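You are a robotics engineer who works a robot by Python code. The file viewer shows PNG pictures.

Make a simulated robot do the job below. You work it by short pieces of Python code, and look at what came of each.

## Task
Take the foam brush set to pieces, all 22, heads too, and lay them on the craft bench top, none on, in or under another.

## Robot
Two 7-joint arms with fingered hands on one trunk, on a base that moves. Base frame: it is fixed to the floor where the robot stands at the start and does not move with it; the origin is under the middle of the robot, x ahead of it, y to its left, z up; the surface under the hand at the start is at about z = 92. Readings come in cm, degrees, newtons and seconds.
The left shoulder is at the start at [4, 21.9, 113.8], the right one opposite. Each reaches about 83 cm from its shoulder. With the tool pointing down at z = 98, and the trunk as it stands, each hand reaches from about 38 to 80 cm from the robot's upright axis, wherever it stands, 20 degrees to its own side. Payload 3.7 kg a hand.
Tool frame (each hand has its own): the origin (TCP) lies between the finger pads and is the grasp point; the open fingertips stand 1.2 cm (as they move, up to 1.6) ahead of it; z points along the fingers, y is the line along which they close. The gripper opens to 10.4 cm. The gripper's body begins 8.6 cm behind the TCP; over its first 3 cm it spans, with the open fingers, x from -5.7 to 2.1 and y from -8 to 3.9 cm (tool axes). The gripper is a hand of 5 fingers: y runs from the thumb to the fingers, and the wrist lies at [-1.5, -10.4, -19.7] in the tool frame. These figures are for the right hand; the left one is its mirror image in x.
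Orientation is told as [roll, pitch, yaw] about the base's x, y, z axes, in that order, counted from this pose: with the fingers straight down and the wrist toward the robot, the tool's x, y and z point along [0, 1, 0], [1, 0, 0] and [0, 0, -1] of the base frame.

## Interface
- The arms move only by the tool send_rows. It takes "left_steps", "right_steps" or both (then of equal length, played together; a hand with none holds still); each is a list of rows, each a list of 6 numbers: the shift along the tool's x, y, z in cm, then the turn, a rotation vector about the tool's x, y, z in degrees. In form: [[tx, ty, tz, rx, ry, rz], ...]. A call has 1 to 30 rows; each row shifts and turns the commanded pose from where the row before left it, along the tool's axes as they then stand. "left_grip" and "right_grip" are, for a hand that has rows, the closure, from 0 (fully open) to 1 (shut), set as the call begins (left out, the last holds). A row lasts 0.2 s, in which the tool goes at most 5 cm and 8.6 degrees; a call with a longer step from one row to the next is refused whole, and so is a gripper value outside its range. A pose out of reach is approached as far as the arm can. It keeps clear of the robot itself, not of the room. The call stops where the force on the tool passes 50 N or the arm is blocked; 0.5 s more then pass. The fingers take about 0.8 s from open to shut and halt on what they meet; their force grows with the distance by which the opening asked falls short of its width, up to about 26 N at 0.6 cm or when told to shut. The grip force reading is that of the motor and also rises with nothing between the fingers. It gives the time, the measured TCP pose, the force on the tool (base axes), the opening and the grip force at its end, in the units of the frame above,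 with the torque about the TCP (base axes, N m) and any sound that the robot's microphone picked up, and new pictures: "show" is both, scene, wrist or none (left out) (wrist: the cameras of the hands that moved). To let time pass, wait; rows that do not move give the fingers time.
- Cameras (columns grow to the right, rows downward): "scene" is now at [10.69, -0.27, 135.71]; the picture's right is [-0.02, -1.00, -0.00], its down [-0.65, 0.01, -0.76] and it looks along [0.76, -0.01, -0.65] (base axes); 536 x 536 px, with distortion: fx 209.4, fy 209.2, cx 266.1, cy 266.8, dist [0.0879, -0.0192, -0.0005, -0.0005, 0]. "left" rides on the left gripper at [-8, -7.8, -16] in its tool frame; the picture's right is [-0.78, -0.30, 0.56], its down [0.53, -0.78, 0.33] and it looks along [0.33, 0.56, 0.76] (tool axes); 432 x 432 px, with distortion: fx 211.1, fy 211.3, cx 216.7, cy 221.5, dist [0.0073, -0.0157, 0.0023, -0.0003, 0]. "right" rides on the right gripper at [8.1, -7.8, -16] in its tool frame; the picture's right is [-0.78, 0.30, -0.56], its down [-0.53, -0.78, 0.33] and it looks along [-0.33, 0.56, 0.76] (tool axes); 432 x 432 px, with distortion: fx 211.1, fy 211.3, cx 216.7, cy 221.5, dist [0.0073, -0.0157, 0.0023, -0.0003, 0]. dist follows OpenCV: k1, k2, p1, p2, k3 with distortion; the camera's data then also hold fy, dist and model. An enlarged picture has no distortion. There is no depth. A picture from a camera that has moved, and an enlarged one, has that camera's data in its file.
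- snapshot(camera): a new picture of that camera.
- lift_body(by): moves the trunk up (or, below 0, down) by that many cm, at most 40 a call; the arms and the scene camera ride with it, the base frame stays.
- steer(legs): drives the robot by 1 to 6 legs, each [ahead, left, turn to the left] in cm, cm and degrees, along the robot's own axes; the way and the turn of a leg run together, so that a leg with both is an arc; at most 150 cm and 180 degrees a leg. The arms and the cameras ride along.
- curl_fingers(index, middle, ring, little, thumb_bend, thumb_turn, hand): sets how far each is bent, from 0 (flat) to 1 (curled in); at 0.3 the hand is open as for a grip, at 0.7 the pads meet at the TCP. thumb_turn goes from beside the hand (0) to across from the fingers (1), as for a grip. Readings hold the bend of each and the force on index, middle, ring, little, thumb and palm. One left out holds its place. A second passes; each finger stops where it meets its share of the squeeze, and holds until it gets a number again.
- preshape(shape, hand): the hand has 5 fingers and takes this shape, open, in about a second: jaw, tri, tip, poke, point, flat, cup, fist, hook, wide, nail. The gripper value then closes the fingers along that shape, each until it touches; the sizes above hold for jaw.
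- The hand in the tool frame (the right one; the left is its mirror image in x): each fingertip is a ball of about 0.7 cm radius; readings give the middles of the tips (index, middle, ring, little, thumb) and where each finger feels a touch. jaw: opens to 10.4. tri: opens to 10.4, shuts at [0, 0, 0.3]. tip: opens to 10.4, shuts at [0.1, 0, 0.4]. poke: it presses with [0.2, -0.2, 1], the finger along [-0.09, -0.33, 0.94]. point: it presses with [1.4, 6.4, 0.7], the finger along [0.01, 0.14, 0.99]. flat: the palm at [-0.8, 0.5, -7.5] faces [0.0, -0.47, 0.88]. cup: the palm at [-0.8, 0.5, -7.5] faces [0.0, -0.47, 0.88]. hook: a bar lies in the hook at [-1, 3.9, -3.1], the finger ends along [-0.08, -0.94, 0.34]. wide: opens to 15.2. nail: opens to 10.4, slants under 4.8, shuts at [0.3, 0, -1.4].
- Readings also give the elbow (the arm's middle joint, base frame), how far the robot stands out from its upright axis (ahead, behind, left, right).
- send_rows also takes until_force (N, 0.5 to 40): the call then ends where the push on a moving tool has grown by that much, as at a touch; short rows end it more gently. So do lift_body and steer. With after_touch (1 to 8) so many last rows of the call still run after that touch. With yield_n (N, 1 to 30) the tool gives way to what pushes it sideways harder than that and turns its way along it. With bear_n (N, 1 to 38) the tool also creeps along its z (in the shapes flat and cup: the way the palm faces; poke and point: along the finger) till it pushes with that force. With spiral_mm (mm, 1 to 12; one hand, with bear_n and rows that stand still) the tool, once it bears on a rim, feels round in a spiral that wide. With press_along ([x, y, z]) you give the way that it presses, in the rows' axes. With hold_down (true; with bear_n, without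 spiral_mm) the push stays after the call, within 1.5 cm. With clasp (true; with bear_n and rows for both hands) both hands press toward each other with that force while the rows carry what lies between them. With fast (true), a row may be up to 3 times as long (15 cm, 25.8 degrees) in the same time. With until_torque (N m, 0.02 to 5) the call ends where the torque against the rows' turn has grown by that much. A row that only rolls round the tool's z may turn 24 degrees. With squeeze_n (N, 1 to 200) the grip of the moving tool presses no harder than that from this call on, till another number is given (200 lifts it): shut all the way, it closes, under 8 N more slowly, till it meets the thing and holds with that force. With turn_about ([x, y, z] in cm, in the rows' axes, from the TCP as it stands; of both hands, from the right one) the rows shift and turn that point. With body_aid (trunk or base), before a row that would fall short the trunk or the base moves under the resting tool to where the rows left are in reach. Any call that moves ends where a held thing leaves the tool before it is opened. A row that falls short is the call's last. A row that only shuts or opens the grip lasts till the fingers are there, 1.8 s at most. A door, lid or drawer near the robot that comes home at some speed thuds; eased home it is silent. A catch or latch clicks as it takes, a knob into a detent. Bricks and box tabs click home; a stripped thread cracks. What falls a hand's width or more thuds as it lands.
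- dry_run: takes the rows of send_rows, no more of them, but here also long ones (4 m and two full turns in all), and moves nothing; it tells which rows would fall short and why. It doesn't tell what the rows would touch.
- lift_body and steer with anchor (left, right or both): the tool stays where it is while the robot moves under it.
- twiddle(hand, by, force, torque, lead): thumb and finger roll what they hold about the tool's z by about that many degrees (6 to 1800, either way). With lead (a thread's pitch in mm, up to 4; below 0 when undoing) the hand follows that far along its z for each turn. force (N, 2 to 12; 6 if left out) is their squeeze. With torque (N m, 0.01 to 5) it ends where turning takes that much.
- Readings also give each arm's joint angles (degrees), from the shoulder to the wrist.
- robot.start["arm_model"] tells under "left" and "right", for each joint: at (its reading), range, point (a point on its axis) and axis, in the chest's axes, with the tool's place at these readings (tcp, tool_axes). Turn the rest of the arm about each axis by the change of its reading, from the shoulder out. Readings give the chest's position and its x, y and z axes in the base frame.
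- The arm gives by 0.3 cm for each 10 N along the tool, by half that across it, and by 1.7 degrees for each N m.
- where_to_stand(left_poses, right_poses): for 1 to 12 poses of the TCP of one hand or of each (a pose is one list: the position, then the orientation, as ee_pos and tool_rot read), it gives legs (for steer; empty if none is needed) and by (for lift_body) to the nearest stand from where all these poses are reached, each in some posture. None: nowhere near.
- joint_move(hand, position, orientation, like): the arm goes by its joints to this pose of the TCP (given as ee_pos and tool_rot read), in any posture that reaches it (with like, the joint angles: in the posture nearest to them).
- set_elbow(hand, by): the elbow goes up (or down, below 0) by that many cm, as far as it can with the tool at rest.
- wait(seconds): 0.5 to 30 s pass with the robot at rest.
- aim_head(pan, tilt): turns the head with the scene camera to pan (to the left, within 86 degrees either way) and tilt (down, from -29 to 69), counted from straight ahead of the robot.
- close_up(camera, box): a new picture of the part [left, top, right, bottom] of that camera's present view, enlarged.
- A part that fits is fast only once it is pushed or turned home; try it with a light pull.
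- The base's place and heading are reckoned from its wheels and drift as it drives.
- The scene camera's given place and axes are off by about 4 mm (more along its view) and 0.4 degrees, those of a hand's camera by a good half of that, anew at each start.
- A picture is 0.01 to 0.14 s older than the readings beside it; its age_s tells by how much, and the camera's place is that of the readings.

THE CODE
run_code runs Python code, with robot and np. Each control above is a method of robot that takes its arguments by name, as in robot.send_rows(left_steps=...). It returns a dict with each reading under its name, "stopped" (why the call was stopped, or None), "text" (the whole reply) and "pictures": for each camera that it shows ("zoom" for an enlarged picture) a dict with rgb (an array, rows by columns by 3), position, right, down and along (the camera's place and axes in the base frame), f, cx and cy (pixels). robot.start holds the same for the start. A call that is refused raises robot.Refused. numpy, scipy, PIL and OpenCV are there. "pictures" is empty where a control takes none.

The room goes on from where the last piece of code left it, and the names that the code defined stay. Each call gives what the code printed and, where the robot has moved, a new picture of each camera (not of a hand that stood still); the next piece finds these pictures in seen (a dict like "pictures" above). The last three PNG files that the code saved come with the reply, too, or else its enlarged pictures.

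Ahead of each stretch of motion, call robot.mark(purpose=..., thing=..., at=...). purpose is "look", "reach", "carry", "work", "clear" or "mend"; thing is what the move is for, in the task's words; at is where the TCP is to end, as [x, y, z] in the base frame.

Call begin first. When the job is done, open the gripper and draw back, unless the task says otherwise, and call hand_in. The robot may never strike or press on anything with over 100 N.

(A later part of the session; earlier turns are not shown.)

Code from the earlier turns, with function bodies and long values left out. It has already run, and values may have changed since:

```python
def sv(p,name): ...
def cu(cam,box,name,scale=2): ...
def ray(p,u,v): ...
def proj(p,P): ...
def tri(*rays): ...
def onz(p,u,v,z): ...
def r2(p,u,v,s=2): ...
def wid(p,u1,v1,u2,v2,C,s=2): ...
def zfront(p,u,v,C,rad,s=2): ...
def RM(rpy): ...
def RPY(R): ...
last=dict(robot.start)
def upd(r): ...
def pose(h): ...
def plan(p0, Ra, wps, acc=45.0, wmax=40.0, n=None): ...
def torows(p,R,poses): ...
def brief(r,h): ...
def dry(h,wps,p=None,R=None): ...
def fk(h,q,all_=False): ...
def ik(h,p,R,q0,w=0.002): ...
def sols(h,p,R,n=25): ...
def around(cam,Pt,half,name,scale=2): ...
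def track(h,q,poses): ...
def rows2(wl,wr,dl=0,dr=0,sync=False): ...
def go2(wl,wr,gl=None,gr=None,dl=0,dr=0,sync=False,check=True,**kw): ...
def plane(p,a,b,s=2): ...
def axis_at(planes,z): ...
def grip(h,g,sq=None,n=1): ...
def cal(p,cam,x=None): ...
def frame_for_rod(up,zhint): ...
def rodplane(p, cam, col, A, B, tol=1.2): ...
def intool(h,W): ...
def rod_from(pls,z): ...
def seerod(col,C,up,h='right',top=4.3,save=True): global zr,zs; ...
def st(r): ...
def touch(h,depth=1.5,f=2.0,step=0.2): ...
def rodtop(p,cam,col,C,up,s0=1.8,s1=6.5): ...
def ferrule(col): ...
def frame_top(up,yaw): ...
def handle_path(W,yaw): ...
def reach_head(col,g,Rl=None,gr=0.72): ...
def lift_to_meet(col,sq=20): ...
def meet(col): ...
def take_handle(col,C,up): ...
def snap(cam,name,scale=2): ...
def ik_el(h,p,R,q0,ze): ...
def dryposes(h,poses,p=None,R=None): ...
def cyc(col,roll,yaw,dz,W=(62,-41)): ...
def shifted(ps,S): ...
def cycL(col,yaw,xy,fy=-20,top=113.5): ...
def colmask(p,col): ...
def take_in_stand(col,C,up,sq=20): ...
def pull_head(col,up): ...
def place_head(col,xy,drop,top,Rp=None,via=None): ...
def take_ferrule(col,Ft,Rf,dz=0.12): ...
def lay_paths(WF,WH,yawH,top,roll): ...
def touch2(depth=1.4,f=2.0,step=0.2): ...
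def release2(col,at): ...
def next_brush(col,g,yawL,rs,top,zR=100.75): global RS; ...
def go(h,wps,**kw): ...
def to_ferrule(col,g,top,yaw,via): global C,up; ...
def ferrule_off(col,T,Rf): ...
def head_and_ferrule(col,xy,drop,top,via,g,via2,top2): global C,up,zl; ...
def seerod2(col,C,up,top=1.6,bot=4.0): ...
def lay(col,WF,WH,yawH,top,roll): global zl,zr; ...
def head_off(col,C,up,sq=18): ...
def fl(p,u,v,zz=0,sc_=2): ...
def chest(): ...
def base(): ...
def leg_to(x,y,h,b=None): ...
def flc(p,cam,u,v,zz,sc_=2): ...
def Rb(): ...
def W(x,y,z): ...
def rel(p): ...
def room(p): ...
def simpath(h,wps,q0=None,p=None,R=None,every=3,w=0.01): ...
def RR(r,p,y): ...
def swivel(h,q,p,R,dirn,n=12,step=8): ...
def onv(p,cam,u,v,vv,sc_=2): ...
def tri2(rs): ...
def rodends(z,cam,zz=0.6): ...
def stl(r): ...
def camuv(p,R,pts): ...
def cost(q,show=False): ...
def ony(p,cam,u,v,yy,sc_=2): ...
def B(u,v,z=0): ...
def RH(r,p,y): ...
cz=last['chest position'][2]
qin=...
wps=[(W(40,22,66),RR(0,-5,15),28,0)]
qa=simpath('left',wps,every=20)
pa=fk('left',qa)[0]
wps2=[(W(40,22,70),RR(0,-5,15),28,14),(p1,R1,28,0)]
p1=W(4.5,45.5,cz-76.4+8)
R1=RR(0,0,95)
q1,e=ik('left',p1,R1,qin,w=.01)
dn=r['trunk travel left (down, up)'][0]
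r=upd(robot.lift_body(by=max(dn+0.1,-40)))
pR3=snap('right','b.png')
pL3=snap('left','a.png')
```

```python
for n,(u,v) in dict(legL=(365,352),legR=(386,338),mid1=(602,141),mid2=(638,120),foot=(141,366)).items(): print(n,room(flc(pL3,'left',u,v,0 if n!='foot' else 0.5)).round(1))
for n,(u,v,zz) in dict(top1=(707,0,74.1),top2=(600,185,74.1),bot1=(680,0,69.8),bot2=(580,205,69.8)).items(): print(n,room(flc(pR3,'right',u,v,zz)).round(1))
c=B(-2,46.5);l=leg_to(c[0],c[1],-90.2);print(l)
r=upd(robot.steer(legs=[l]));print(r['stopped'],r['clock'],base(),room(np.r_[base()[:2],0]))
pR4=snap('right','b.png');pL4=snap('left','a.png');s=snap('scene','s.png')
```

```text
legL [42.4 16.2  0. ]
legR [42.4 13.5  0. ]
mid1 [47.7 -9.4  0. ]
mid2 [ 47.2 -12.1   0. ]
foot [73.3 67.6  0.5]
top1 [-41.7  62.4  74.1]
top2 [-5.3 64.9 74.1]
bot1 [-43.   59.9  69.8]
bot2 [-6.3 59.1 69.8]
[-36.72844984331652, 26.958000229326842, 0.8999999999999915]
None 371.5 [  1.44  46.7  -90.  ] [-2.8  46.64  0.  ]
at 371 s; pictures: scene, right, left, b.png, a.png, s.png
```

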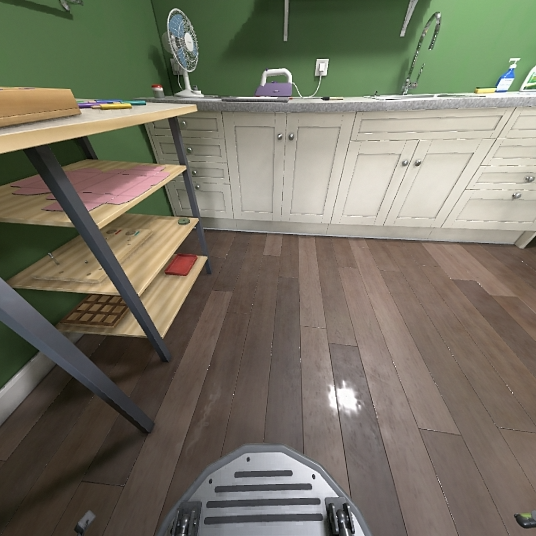

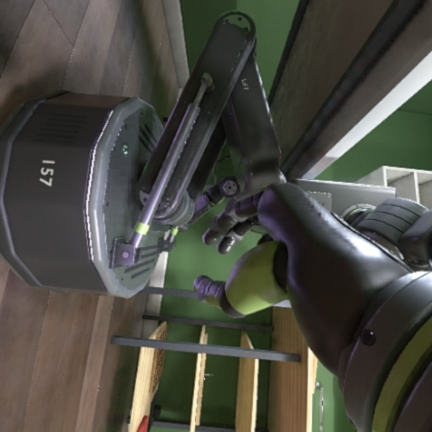

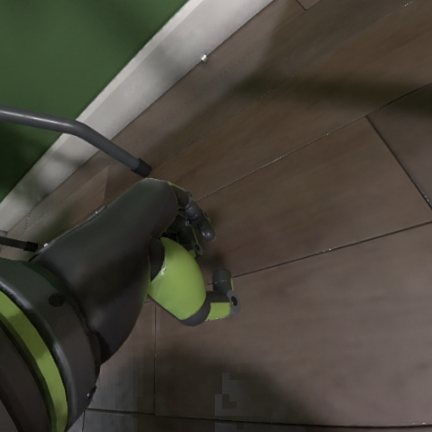

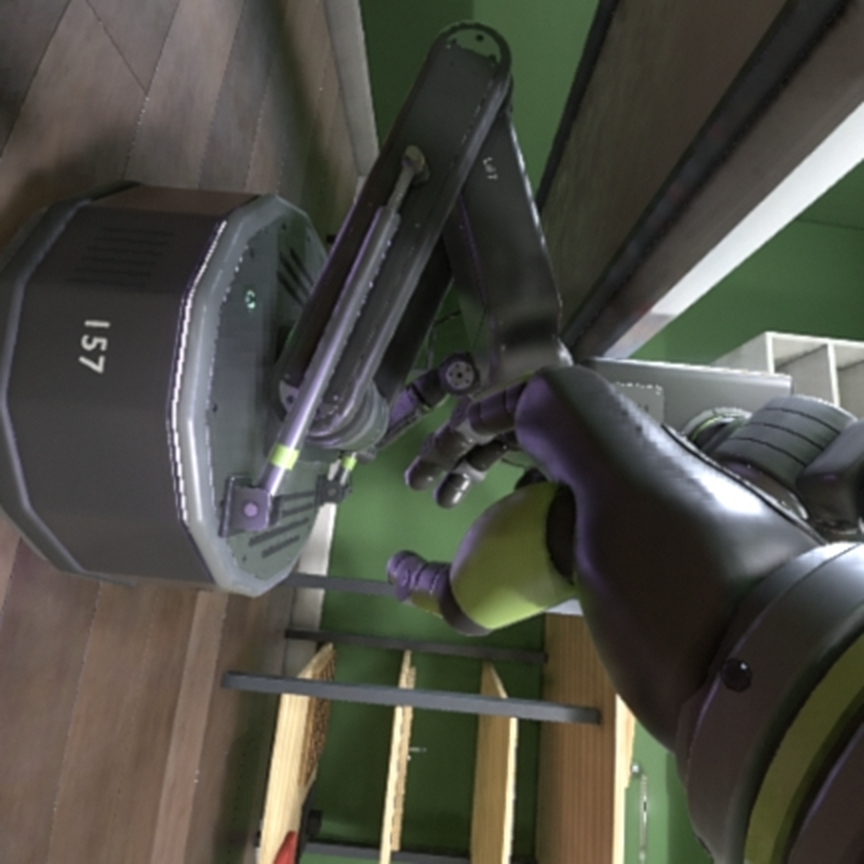

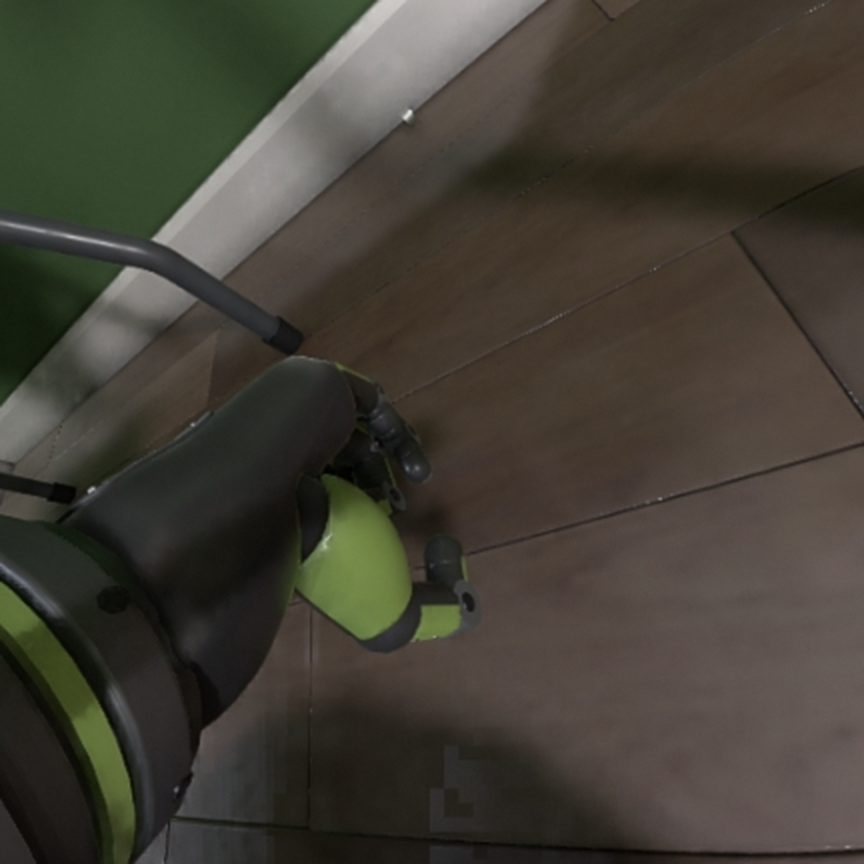

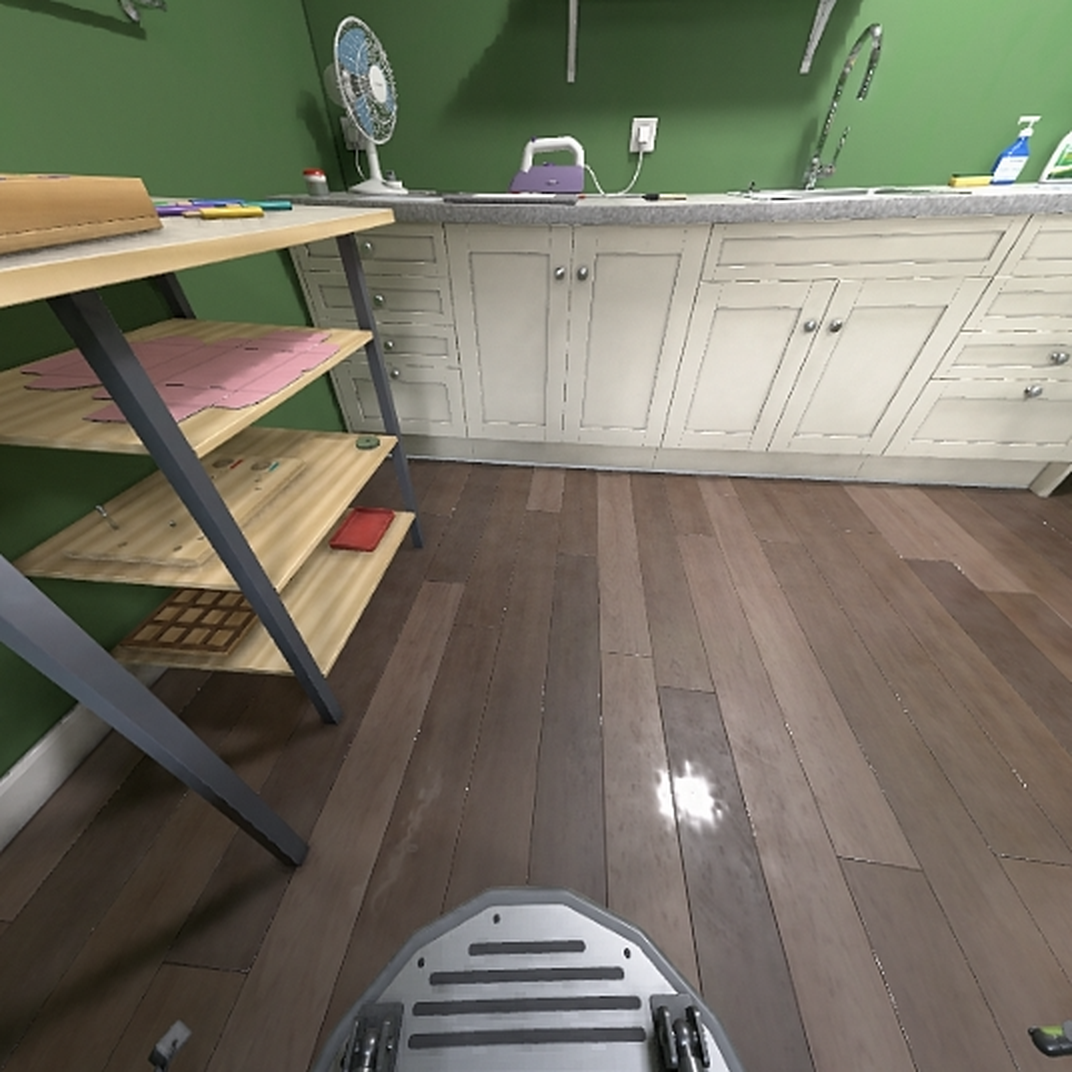

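```python
print('leg(scene)',[room(flc(s,'scene',u,v,0)).round(1) for u,v in [(298,868),(308,846),(283,864)]])
print('planks',[room(flc(s,'scene',u,v,0)).round(1) for u,v in [(598,475),(606,890)]])
print('foot',room(flc(pL4,'left',296,347,0.3)).round(1),'farfoot',room(flc(pL4,'left',72,495,0.3)).round(1))
print('skirt',[room(flc(pL4,'left',u,v,0)).round(1) for u,v in [(546,1),(420,106),(228,272),(62,425)]])
print('ring',room(flc(pL4,'left',408,117,0.8)).round(1))
zR4=cu('right',[290,40,432,182],'b.png')
zf=around('left',flc(pL4,'left',408,117,0.8),36,'a.png')
for n,(u,v,zz) in dict(top1=(863,160,74.1),top2=(640,347,74.1),bot1=(863,100,69.8),bot2=(650,312,69.8)).items(): print(n,room(flc(pR4,'right',u,v,zz)).round(1),rel(flc(pR4,'right',u,v,zz)).round(1))
```

```text
leg(scene) [array([41.6, 16.4,  0. ]), array([41.4, 13.3,  0. ]), array([44.6, 16. ,  0. ])]
planks [array([ -20.3, -124.2,    0. ]), array([-14.4,  16.2,   0. ])]
foot [72.1 65.7  0.3] farfoot [ 75.5 124.7   0.3]
skirt [array([97.3, 27.3,  0. ]), array([98.1, 44. ,  0. ]), array([100.3,  83.1,   0. ]), array([101.2, 146.4,   0. ])]
ring [96.  45.5  0.8]
top1 [-35.8  61.8  74.1] [-18.1 -31.5  74.1]
top2 [-1.6 60.7 74.1] [-13.9   2.5  74.1]
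bot1 [-40.2  61.7  69.8] [-18.4 -35.9  69.8]
bot2 [-12.9  60.3  69.8] [-14.5  -8.8  69.8]
at 371 s; pictures: b.png, a.png
```

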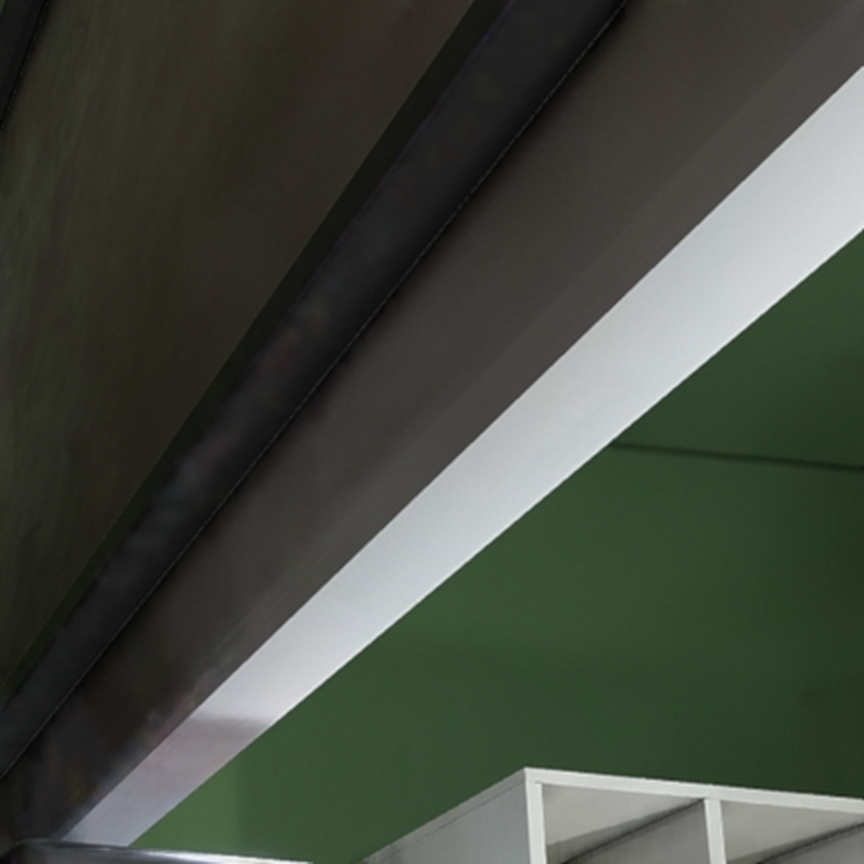

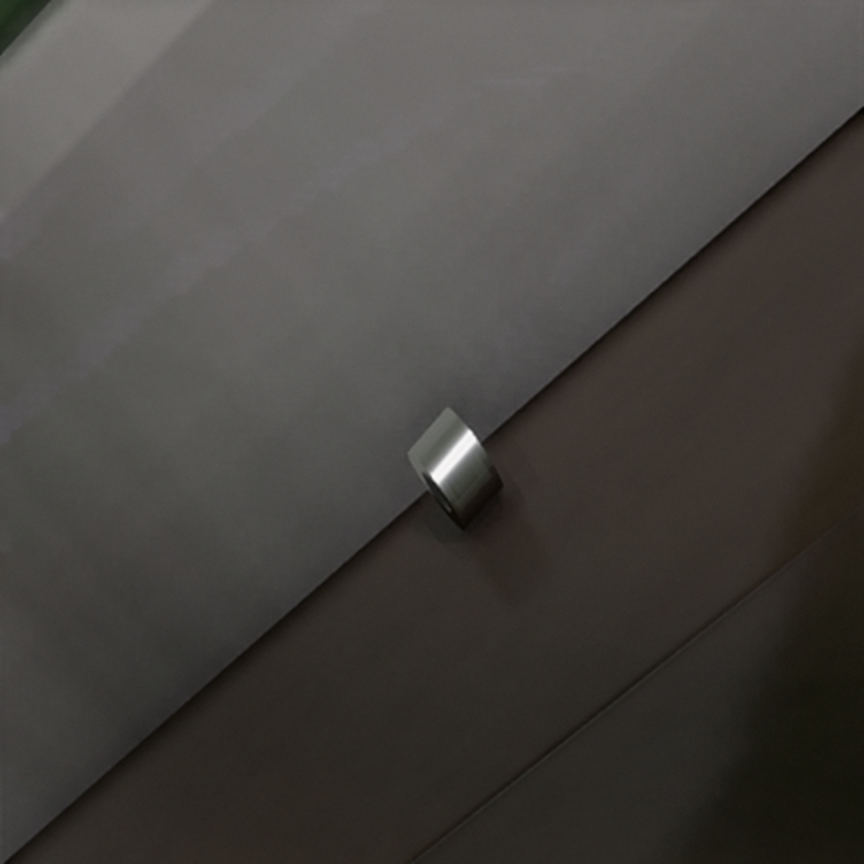

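```python
RA=-7.8;ra=np.radians(RA);RU=np.array([[np.cos(ra),np.sin(ra),0],[-np.sin(ra),np.cos(ra),0],[0,0,1]])
def RH(r,p,y): return RM([r,p,y+RA])
print('base',room(np.r_[base()[:2],0]).round(1),base()[2]-RA)
print('leg',[room(flc(s,'scene',u,v,0)).round(1) for u,v in [(298,868),(308,846),(283,864)]])
print('foot',room(flc(pL4,'left',296,347,0.3)).round(1),'farfoot',room(flc(pL4,'left',72,495,0.3)).round(1))
print('skirt',[room(flc(zf,'left',u,v,0)).round(1) for u,v in [(863,108),(490,436),(2,862)]])
ring=flc(zf,'left',455,468,0.8);print('ring',room(ring).round(1))
print('axis',np.degrees(np.arctan2(*(room(flc(zf,'left',501,487,0.25))-room(flc(zf,'left',466,529,0.25)))[1::-1])),np.degrees(np.arctan2(*(room(flc(zf,'left',447,407,1.5))-room(flc(zf,'left',407,454,1.5)))[1::-1])))
for n,(u,v,zz) in dict(top1=(863,229,74.1),top2=(135,843,74.1),bot1=(863,67,69.8),bot2=(66,838,69.8)).items(): print(n,room(flc(zR4,'right',u,v,zz)).round(1))
for n,x in dict(chestRL=(-7.5,14.5,70),chestRR=(-7.5,-14.5,70),nose=(26.2,0,0),knee1=(-48,12,45)).items(): print(n,room(W(*x)).round(1))
print('elbow',room(last['left_elbow']).round(1),'tcp',room(last['left_ee_pos']).round(1))
```

```text
base [-4.9 46.5  0. ] -82.2
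leg [array([40.8, 18.3,  0. ]), array([40.7, 15.1,  0. ]), array([43.8, 18. ,  0. ])]
foot [69.  68.9  0.3] farfoot [ 69.8 128.    0.3]
skirt [array([95.8, 40.2,  0. ]), array([95.8, 49.3, -0. ]), array([96. , 63.9,  0. ])]
ring [93.8 49.8  0.8]
axis -66.65821013456859 -69.4406036952523
top1 [-39.3  60.2  74.1]
top2 [-0.6 60.3 74.1]
bot1 [-43.2  59.6  69.8]
bot2 [-1.6 59.8 69.8]
chestRL [ 8.4 55.9 70. ]
chestRR [-20.3  51.9  70. ]
nose [-1.4 20.5  0. ]
knee1 [ 0.5 95.6 45. ]
elbow [17.2 61.9 49.4] tcp [41.  47.9  8. ]
at 371 s; pictures: none, as the robot has not moved
```

```python
c=B(24,47.6);l=leg_to(c[0],c[1],-87+RA);print(l)
r=upd(robot.steer(legs=[l]));print(r['stopped'],r['clock'],room(np.r_[base()[:2],0]),base()[2]-RA)
pR4=snap('right','b.png');pL4=snap('left','a.png');s=snap('scene','s.png')
```

```text
[1.5896519369881037, 28.89834909980562, -4.799999999999997]
None 373.6 [23.62 47.46  0.  ] -87.4
at 374 s; pictures: scene, right, left, b.png, a.png, s.png
```

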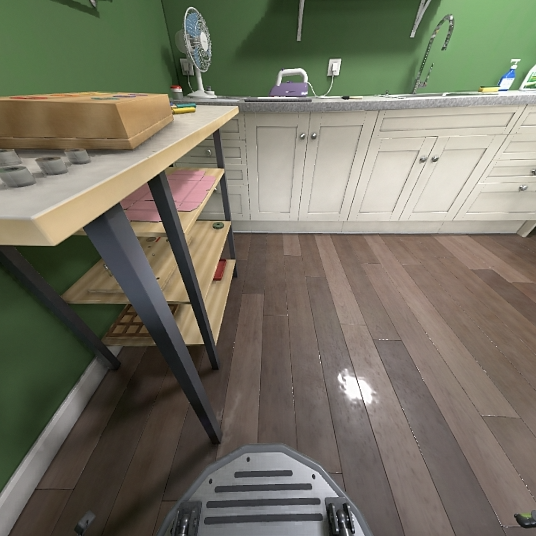

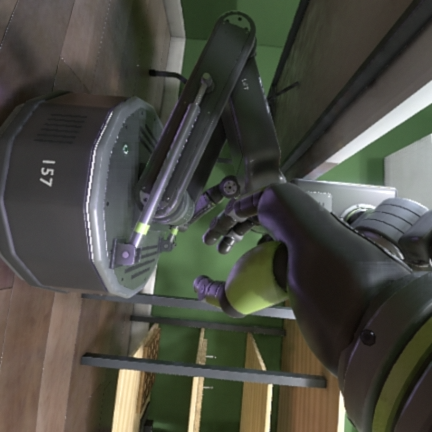

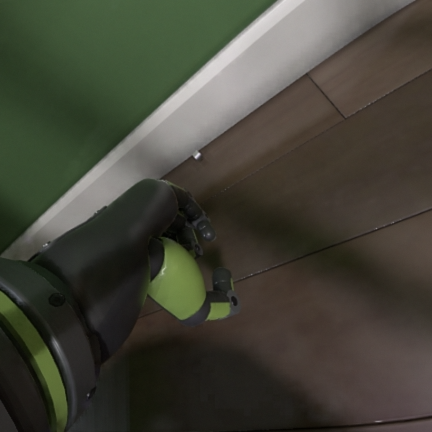

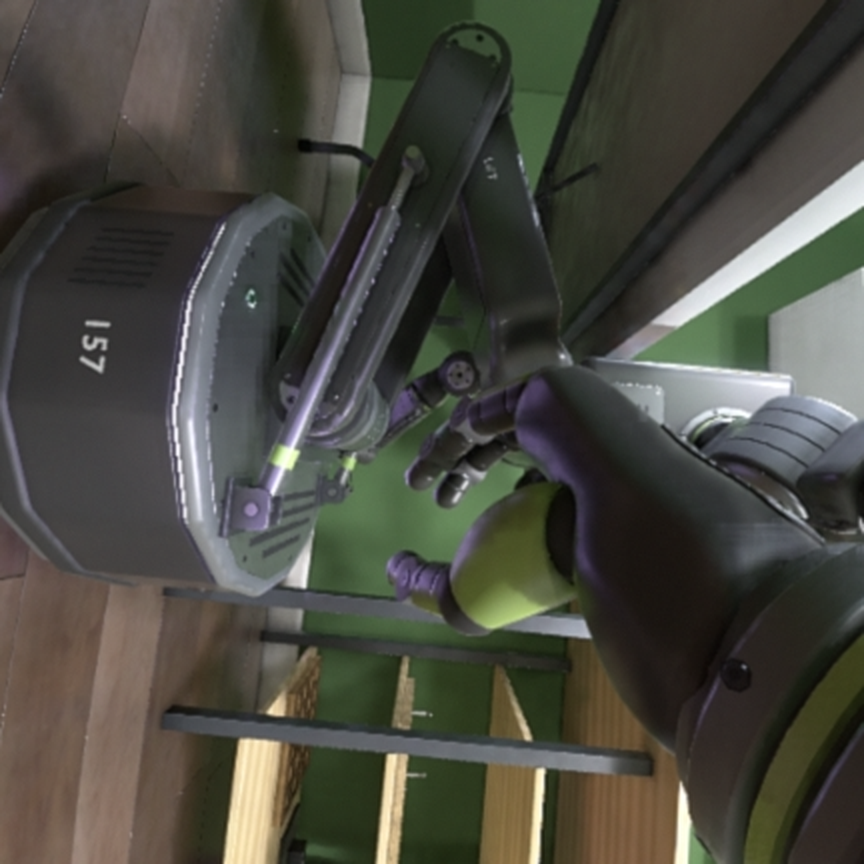

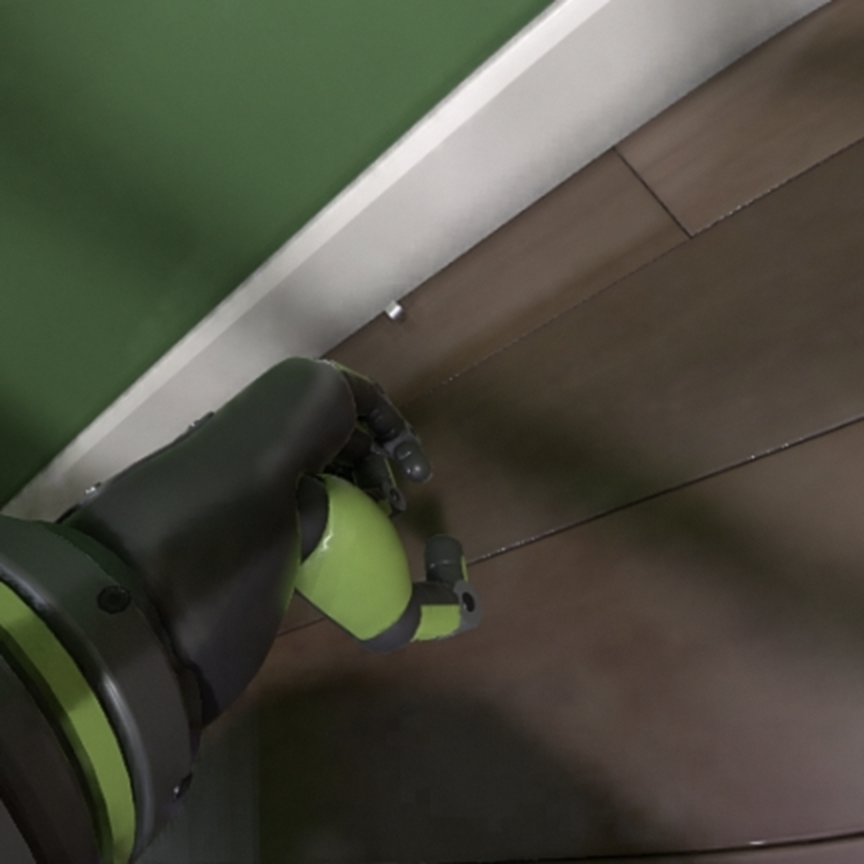

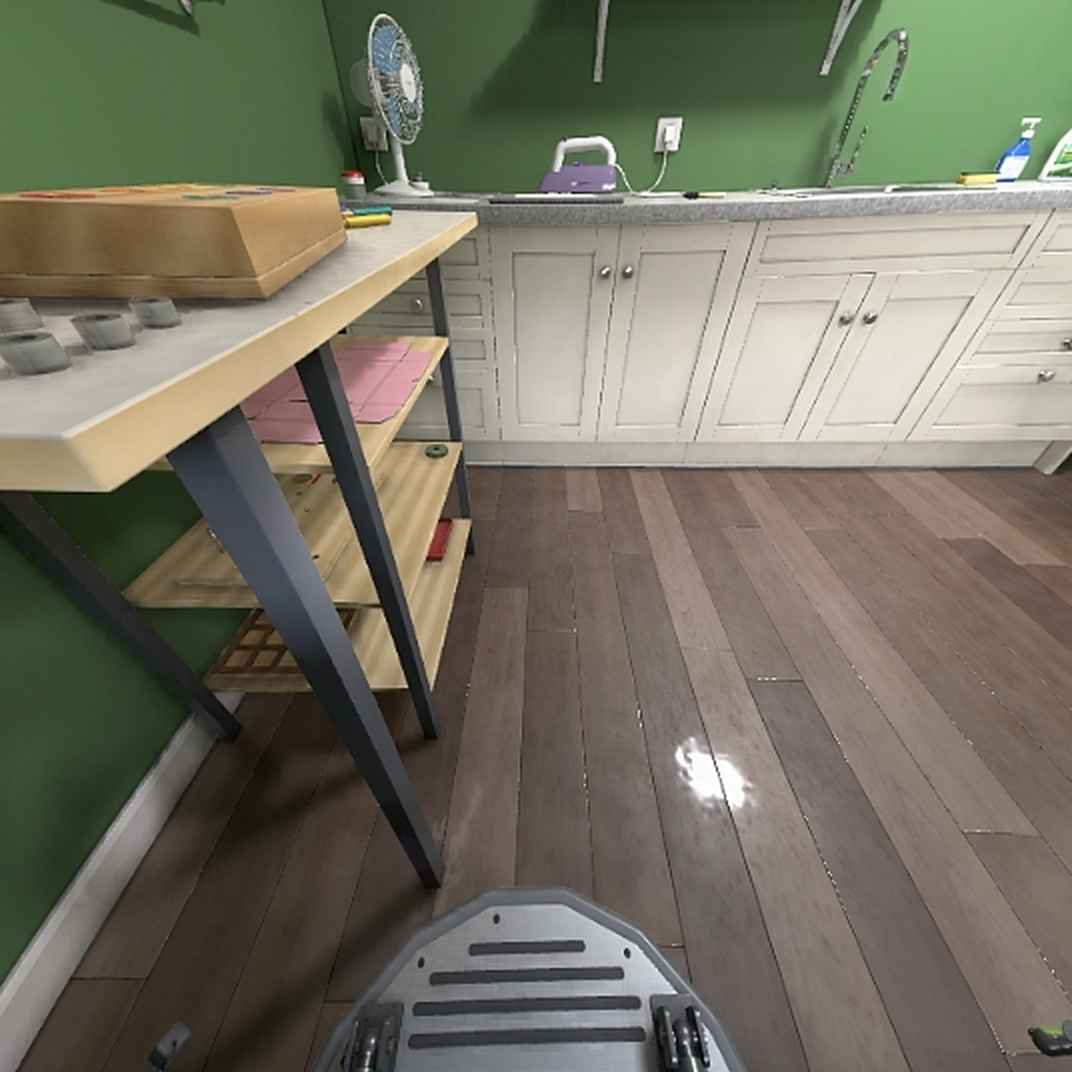

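```python
lg=[room(flc(s,'scene',u,v,0)) for u,v in [(440,888),(444,868),(424,888)]];print('leg',np.round(lg,1))
zR4=pR4
ed=[room(flc(pR4,'right',u,v,zz)) for u,v,zz in [(863,215,74.1),(632,358,74.1),(863,163,69.8),(660,315,69.8)]];print('edge',np.round(ed,1))
print('brace top',onv(pR4,'right',596,166,97).round(1),onv(pR4,'right',550,190,97).round(1))
print('skirt',[room(flc(pL4,'left',u,v,0)).round(1) for u,v in [(831,0),(616,148),(330,352)]],'ring',room(flc(pL4,'left',395,311,.8)).round(1))
b=room(np.r_[base()[:2],0]);print(b)
```

```text
leg [[40.5 18.3  0. ]
 [40.4 15.6  0. ]
 [43.4 18.3  0. ]]
edge [[ -8.4  59.8  74.1]
 [ 27.8  60.8  74.1]
 [-12.7  59.9  69.8]
 [ 11.7  60.3  69.8]]
brace top [32.3 97.  68.5] [39.2 97.  62.2]
skirt [array([96. , 13.1,  0. ]), array([95.5, 28.6,  0. ]), array([95.6, 59.2,  0. ])] ring [93.8 50.   0.8]
[23.62 47.46  0.  ]
at 374 s; pictures: none, as the robot has not moved
```

```python
c=B(36.8,47.8);l=leg_to(c[0],c[1],base()[2]);print(l)
r=upd(robot.steer(legs=[l]));print(r['stopped'],r['clock'],room(np.r_[base()[:2],0]),base()[2]-RA,room(r['left_ee_pos']))
assert not r['stopped']
r=upd(robot.preshape(shape='tri',hand='left'));print(r['left_fingertips'],r['left_bend'])
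pL4=snap('left','a.png');zf=around('left',ring,60,'b.png')
```

```text
[0.2626952676139614, 13.184797010442797, 0.0]
None 375.1 [36.43 47.8   0.  ] -87.10000000000001 [82.52 45.6   8.09]
[[-0.79, 5.41, 0.35], [1.04, 5.33, 0.36], [2.52, -0.69, -5.61], [3.72, -0.75, -6.23], [-0.08, -5.77, 0.12]] [0.32, 0.35, 0.95, 0.96, 0.21, 0.99]
at 377 s; pictures: scene, right, left, a.png, b.png
```

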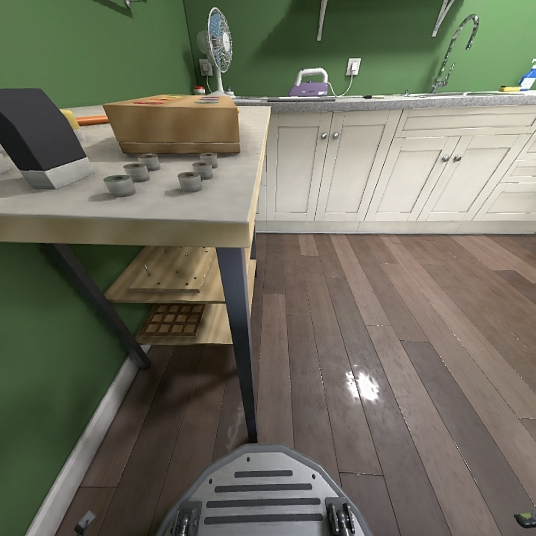

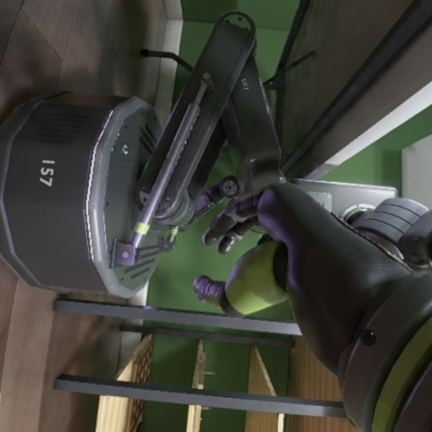

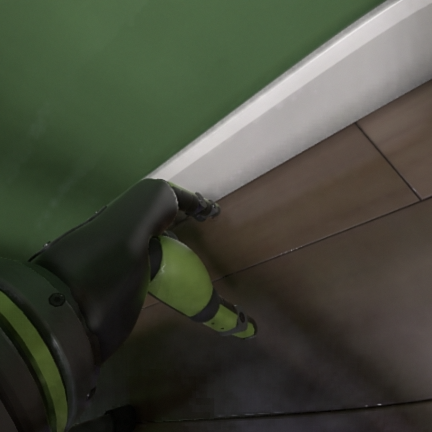

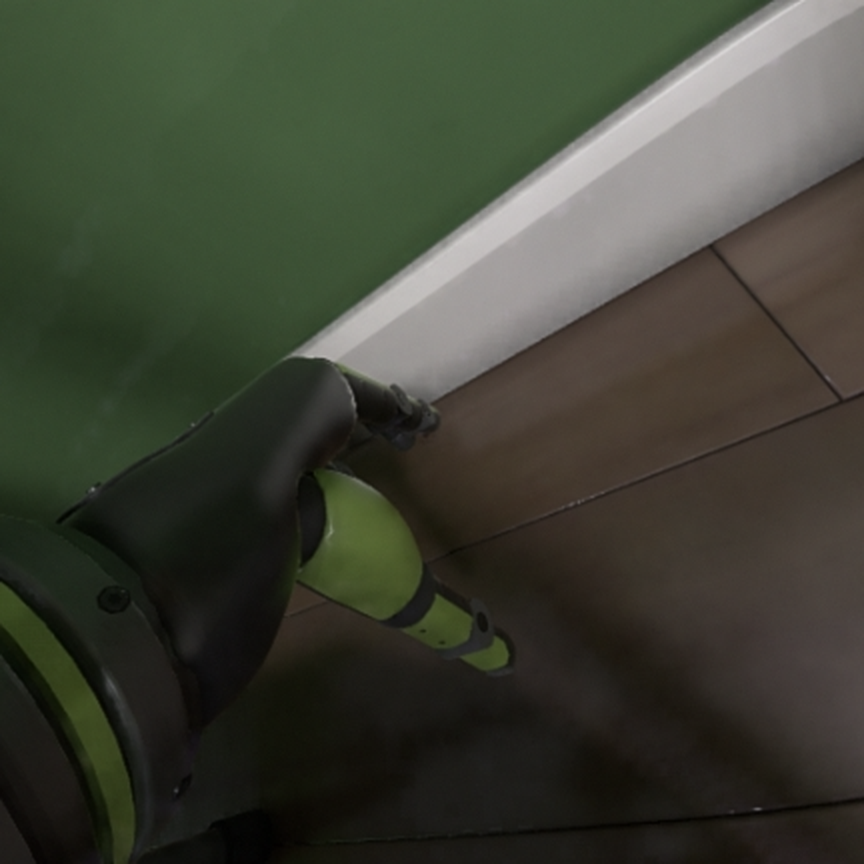

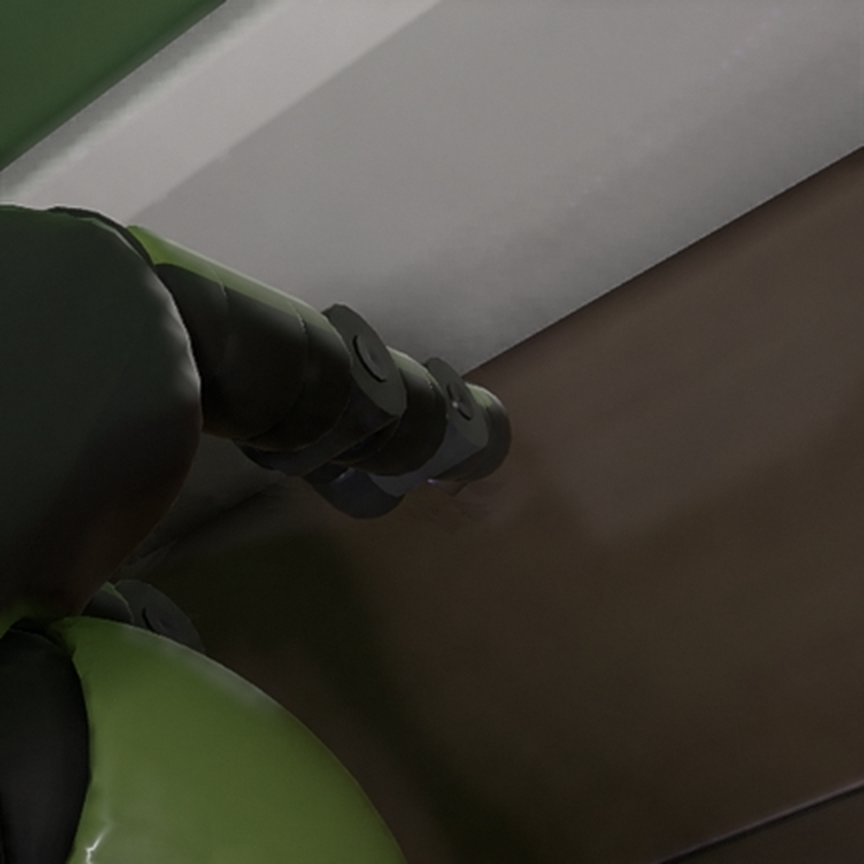

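```python
r=upd(robot.curl_fingers(hand='left',index=0.17,middle=0.18,thumb_bend=0.05));print(r['left_fingertips'],r['left_bend'],r['stands out'])
pL4=snap('left','a.png');zf=around('left',ring,50,'b.png')
```

```text
[[-0.79, 5.93, 0.22], [1.09, 7.54, 0.03], [2.52, -0.69, -5.61], [3.72, -0.75, -6.23], [0.23, -7.71, -0.72]] [0.29, 0.21, 0.95, 0.96, 0.05, 0.97] [26.0, 48.0, 54.4, 65.9]
at 380 s; pictures: scene, left, a.png, b.png
```

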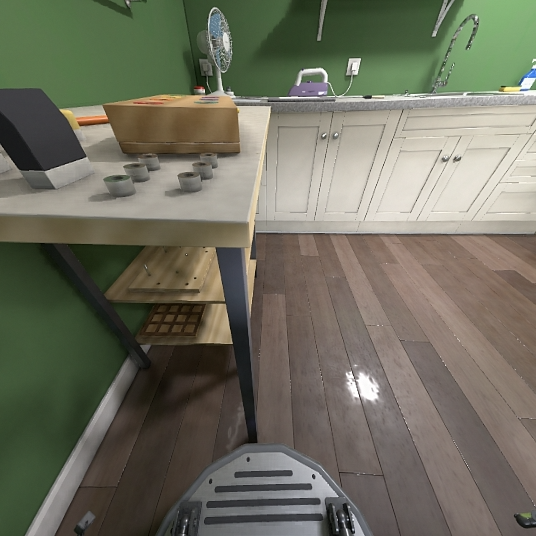

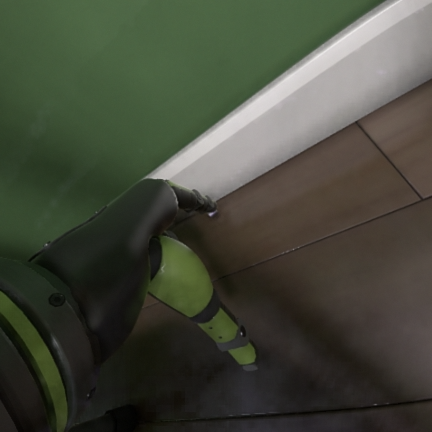

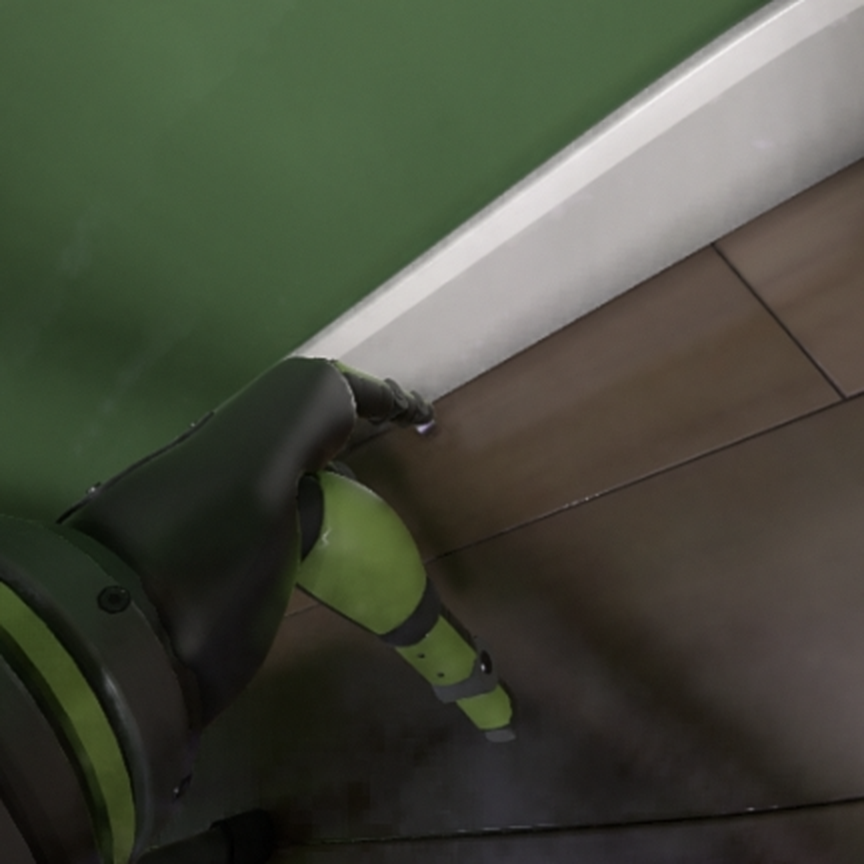

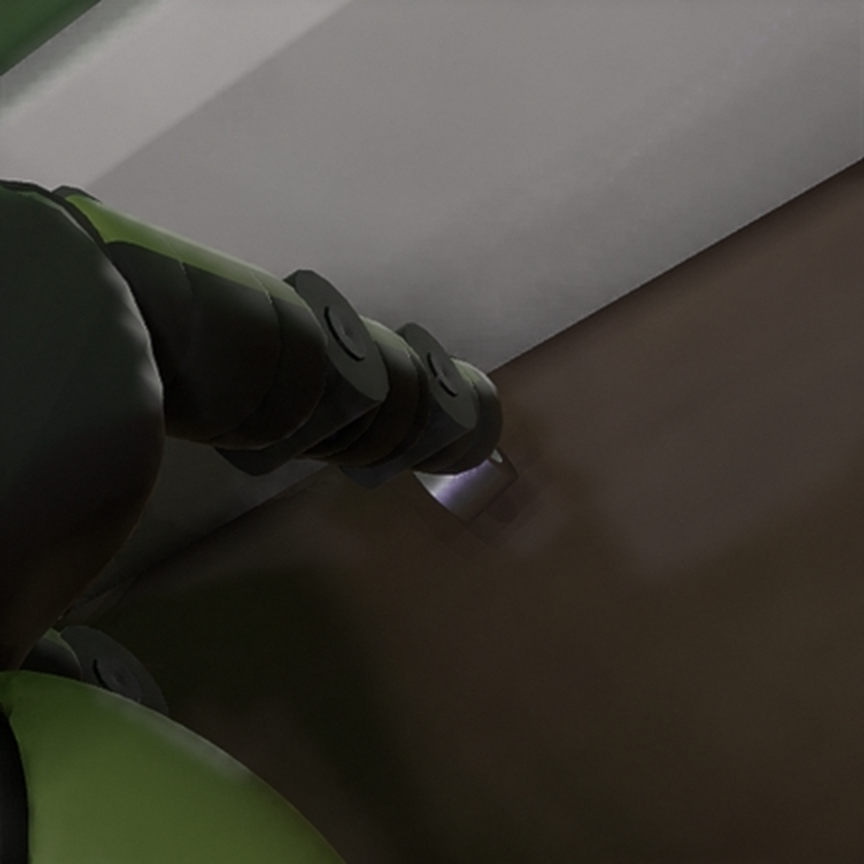

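```python
print(r['text'][:900])
r=upd(robot.wait(seconds=0.5));print(r['left_fingertips'],r['left_bend'],r['left_finger forces'],r.get('left_touch'))
```

```text
clock: 380.4
left_ee_pos: [88.01, 34.18, 7.95]
left_tool_rot: [0.0, -0.2, 0.3]
left_ft_force: [-0.7, -0.9, -0.4]
left_mean force: [-0.1, -0.27, 0.1]
left_wrist_torque: [0.0, -0.01, 0.02]
left_grip_width: 12.19
left_gripper_force: 0.1
left_shape: fingers
left_bend: [0.29, 0.21, 0.95, 0.96, 0.05, 0.97]
left_finger forces: [0.0, 0.0, 0.0, 0.1, 0.0, 0.0]
left_fingertips: [[-0.79, 5.93, 0.22], [1.09, 7.54, 0.03], [2.52, -0.69, -5.61], [3.72, -0.75, -6.23], [0.23, -7.71, -0.72]]
left_joint angles: [-34.5, 2.6, 22.6, 76.0, -33.7, -41.5, 103.4]
left_elbow: [67.94, 52.82, 49.41]
right_ee_pos: [1.68, 35.98, 44.59]
right_tool_rot: [-57.5, -12.5, 54.2]
right_ft_force: [1.4, -0.3, 0.3]
right_mean force: [-0.09, 0.12, -0.17]
right_wrist_torque: [-0.02, -0.03, 0.01]
right_grip_width: 2.78
right_gripper_force: 0.1
right_shape: tri
right_bend: [0.6, 0.59, 0.95, 0.96, 0.59, 1.0]
right_finger forces: [0.0,
[[-0.79, 5.93, 0.22], [1.11, 7.61, 0.02], [2.52, -0.69, -5.61], [3.72, -0.75, -6.23], [0.23, -7.71, -0.72]] [0.29, 0.2, 0.95, 0.96, 0.05, 0.97] [0.1, 0.0, 0.0, 0.0, 0.0, 0.0] None
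at 381 s; pictures: scene
```

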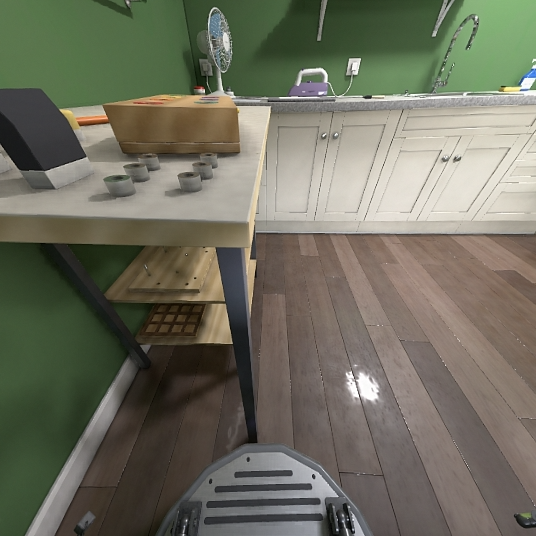

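```python
r=upd(robot.curl_fingers(hand='left',index=0.17));print(r['left_fingertips'],r['left_bend'],r['left_finger forces'],r['stands out'])
zf=around('left',ring,50,'b.png')
```

```text
[[-0.79, 5.93, 0.22], [1.1, 7.86, -0.08], [2.52, -0.69, -5.61], [3.72, -0.75, -6.23], [0.23, -7.71, -0.72]] [0.29, 0.18, 0.95, 0.96, 0.05, 0.97] [0.0, 0.1, 0.1, 0.1, 0.1, 0.0] [26.0, 48.0, 54.6, 65.9]
at 382 s; pictures: scene, b.png
```

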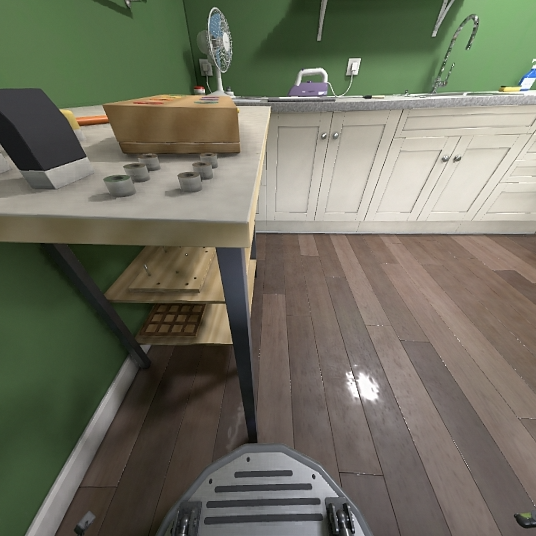

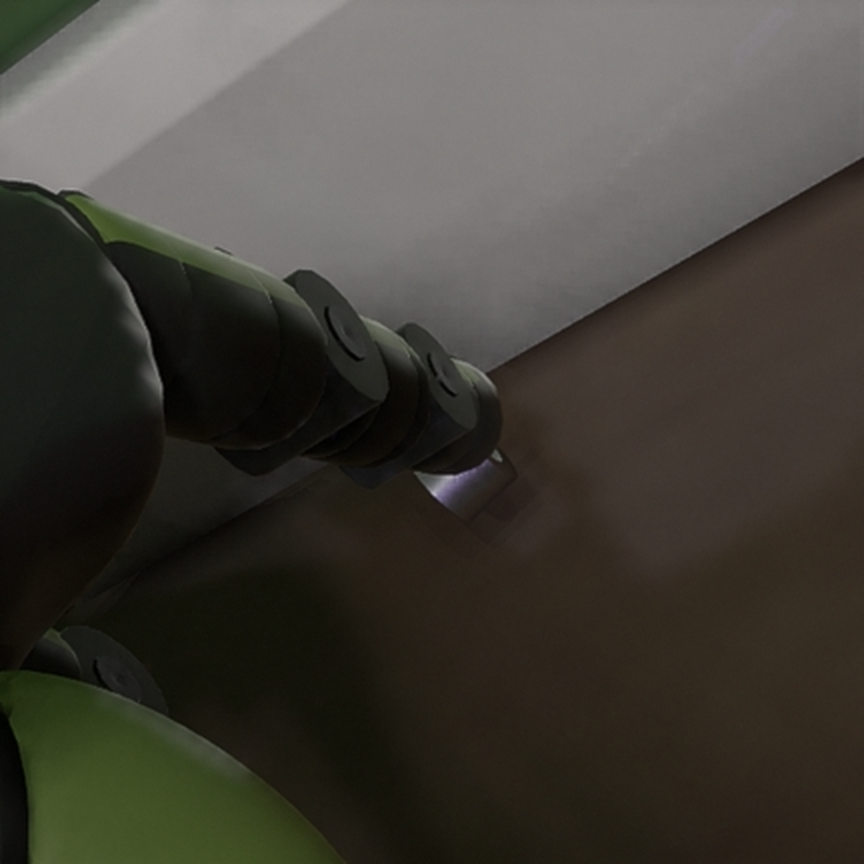

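```python
r=upd(robot.preshape(shape='wide',hand='left'));print(r['left_fingertips'],r['left_bend'],r['left_grip_width'],r['stands out'])
pL4=snap('left','a.png');zf=around('left',ring,50,'b.png')
```

```text
[[-0.58, 8.21, -1.24], [1.07, 8.43, -1.29], [2.76, 7.61, -1.27], [4.78, 7.01, -2.94], [-0.2, -8.38, -1.52]] [0.15, 0.15, 0.18, 0.11, 0.0, 1.0] 15.07 [26.0, 48.0, 55.5, 65.9]
at 383 s; pictures: scene, left, a.png, b.png
```

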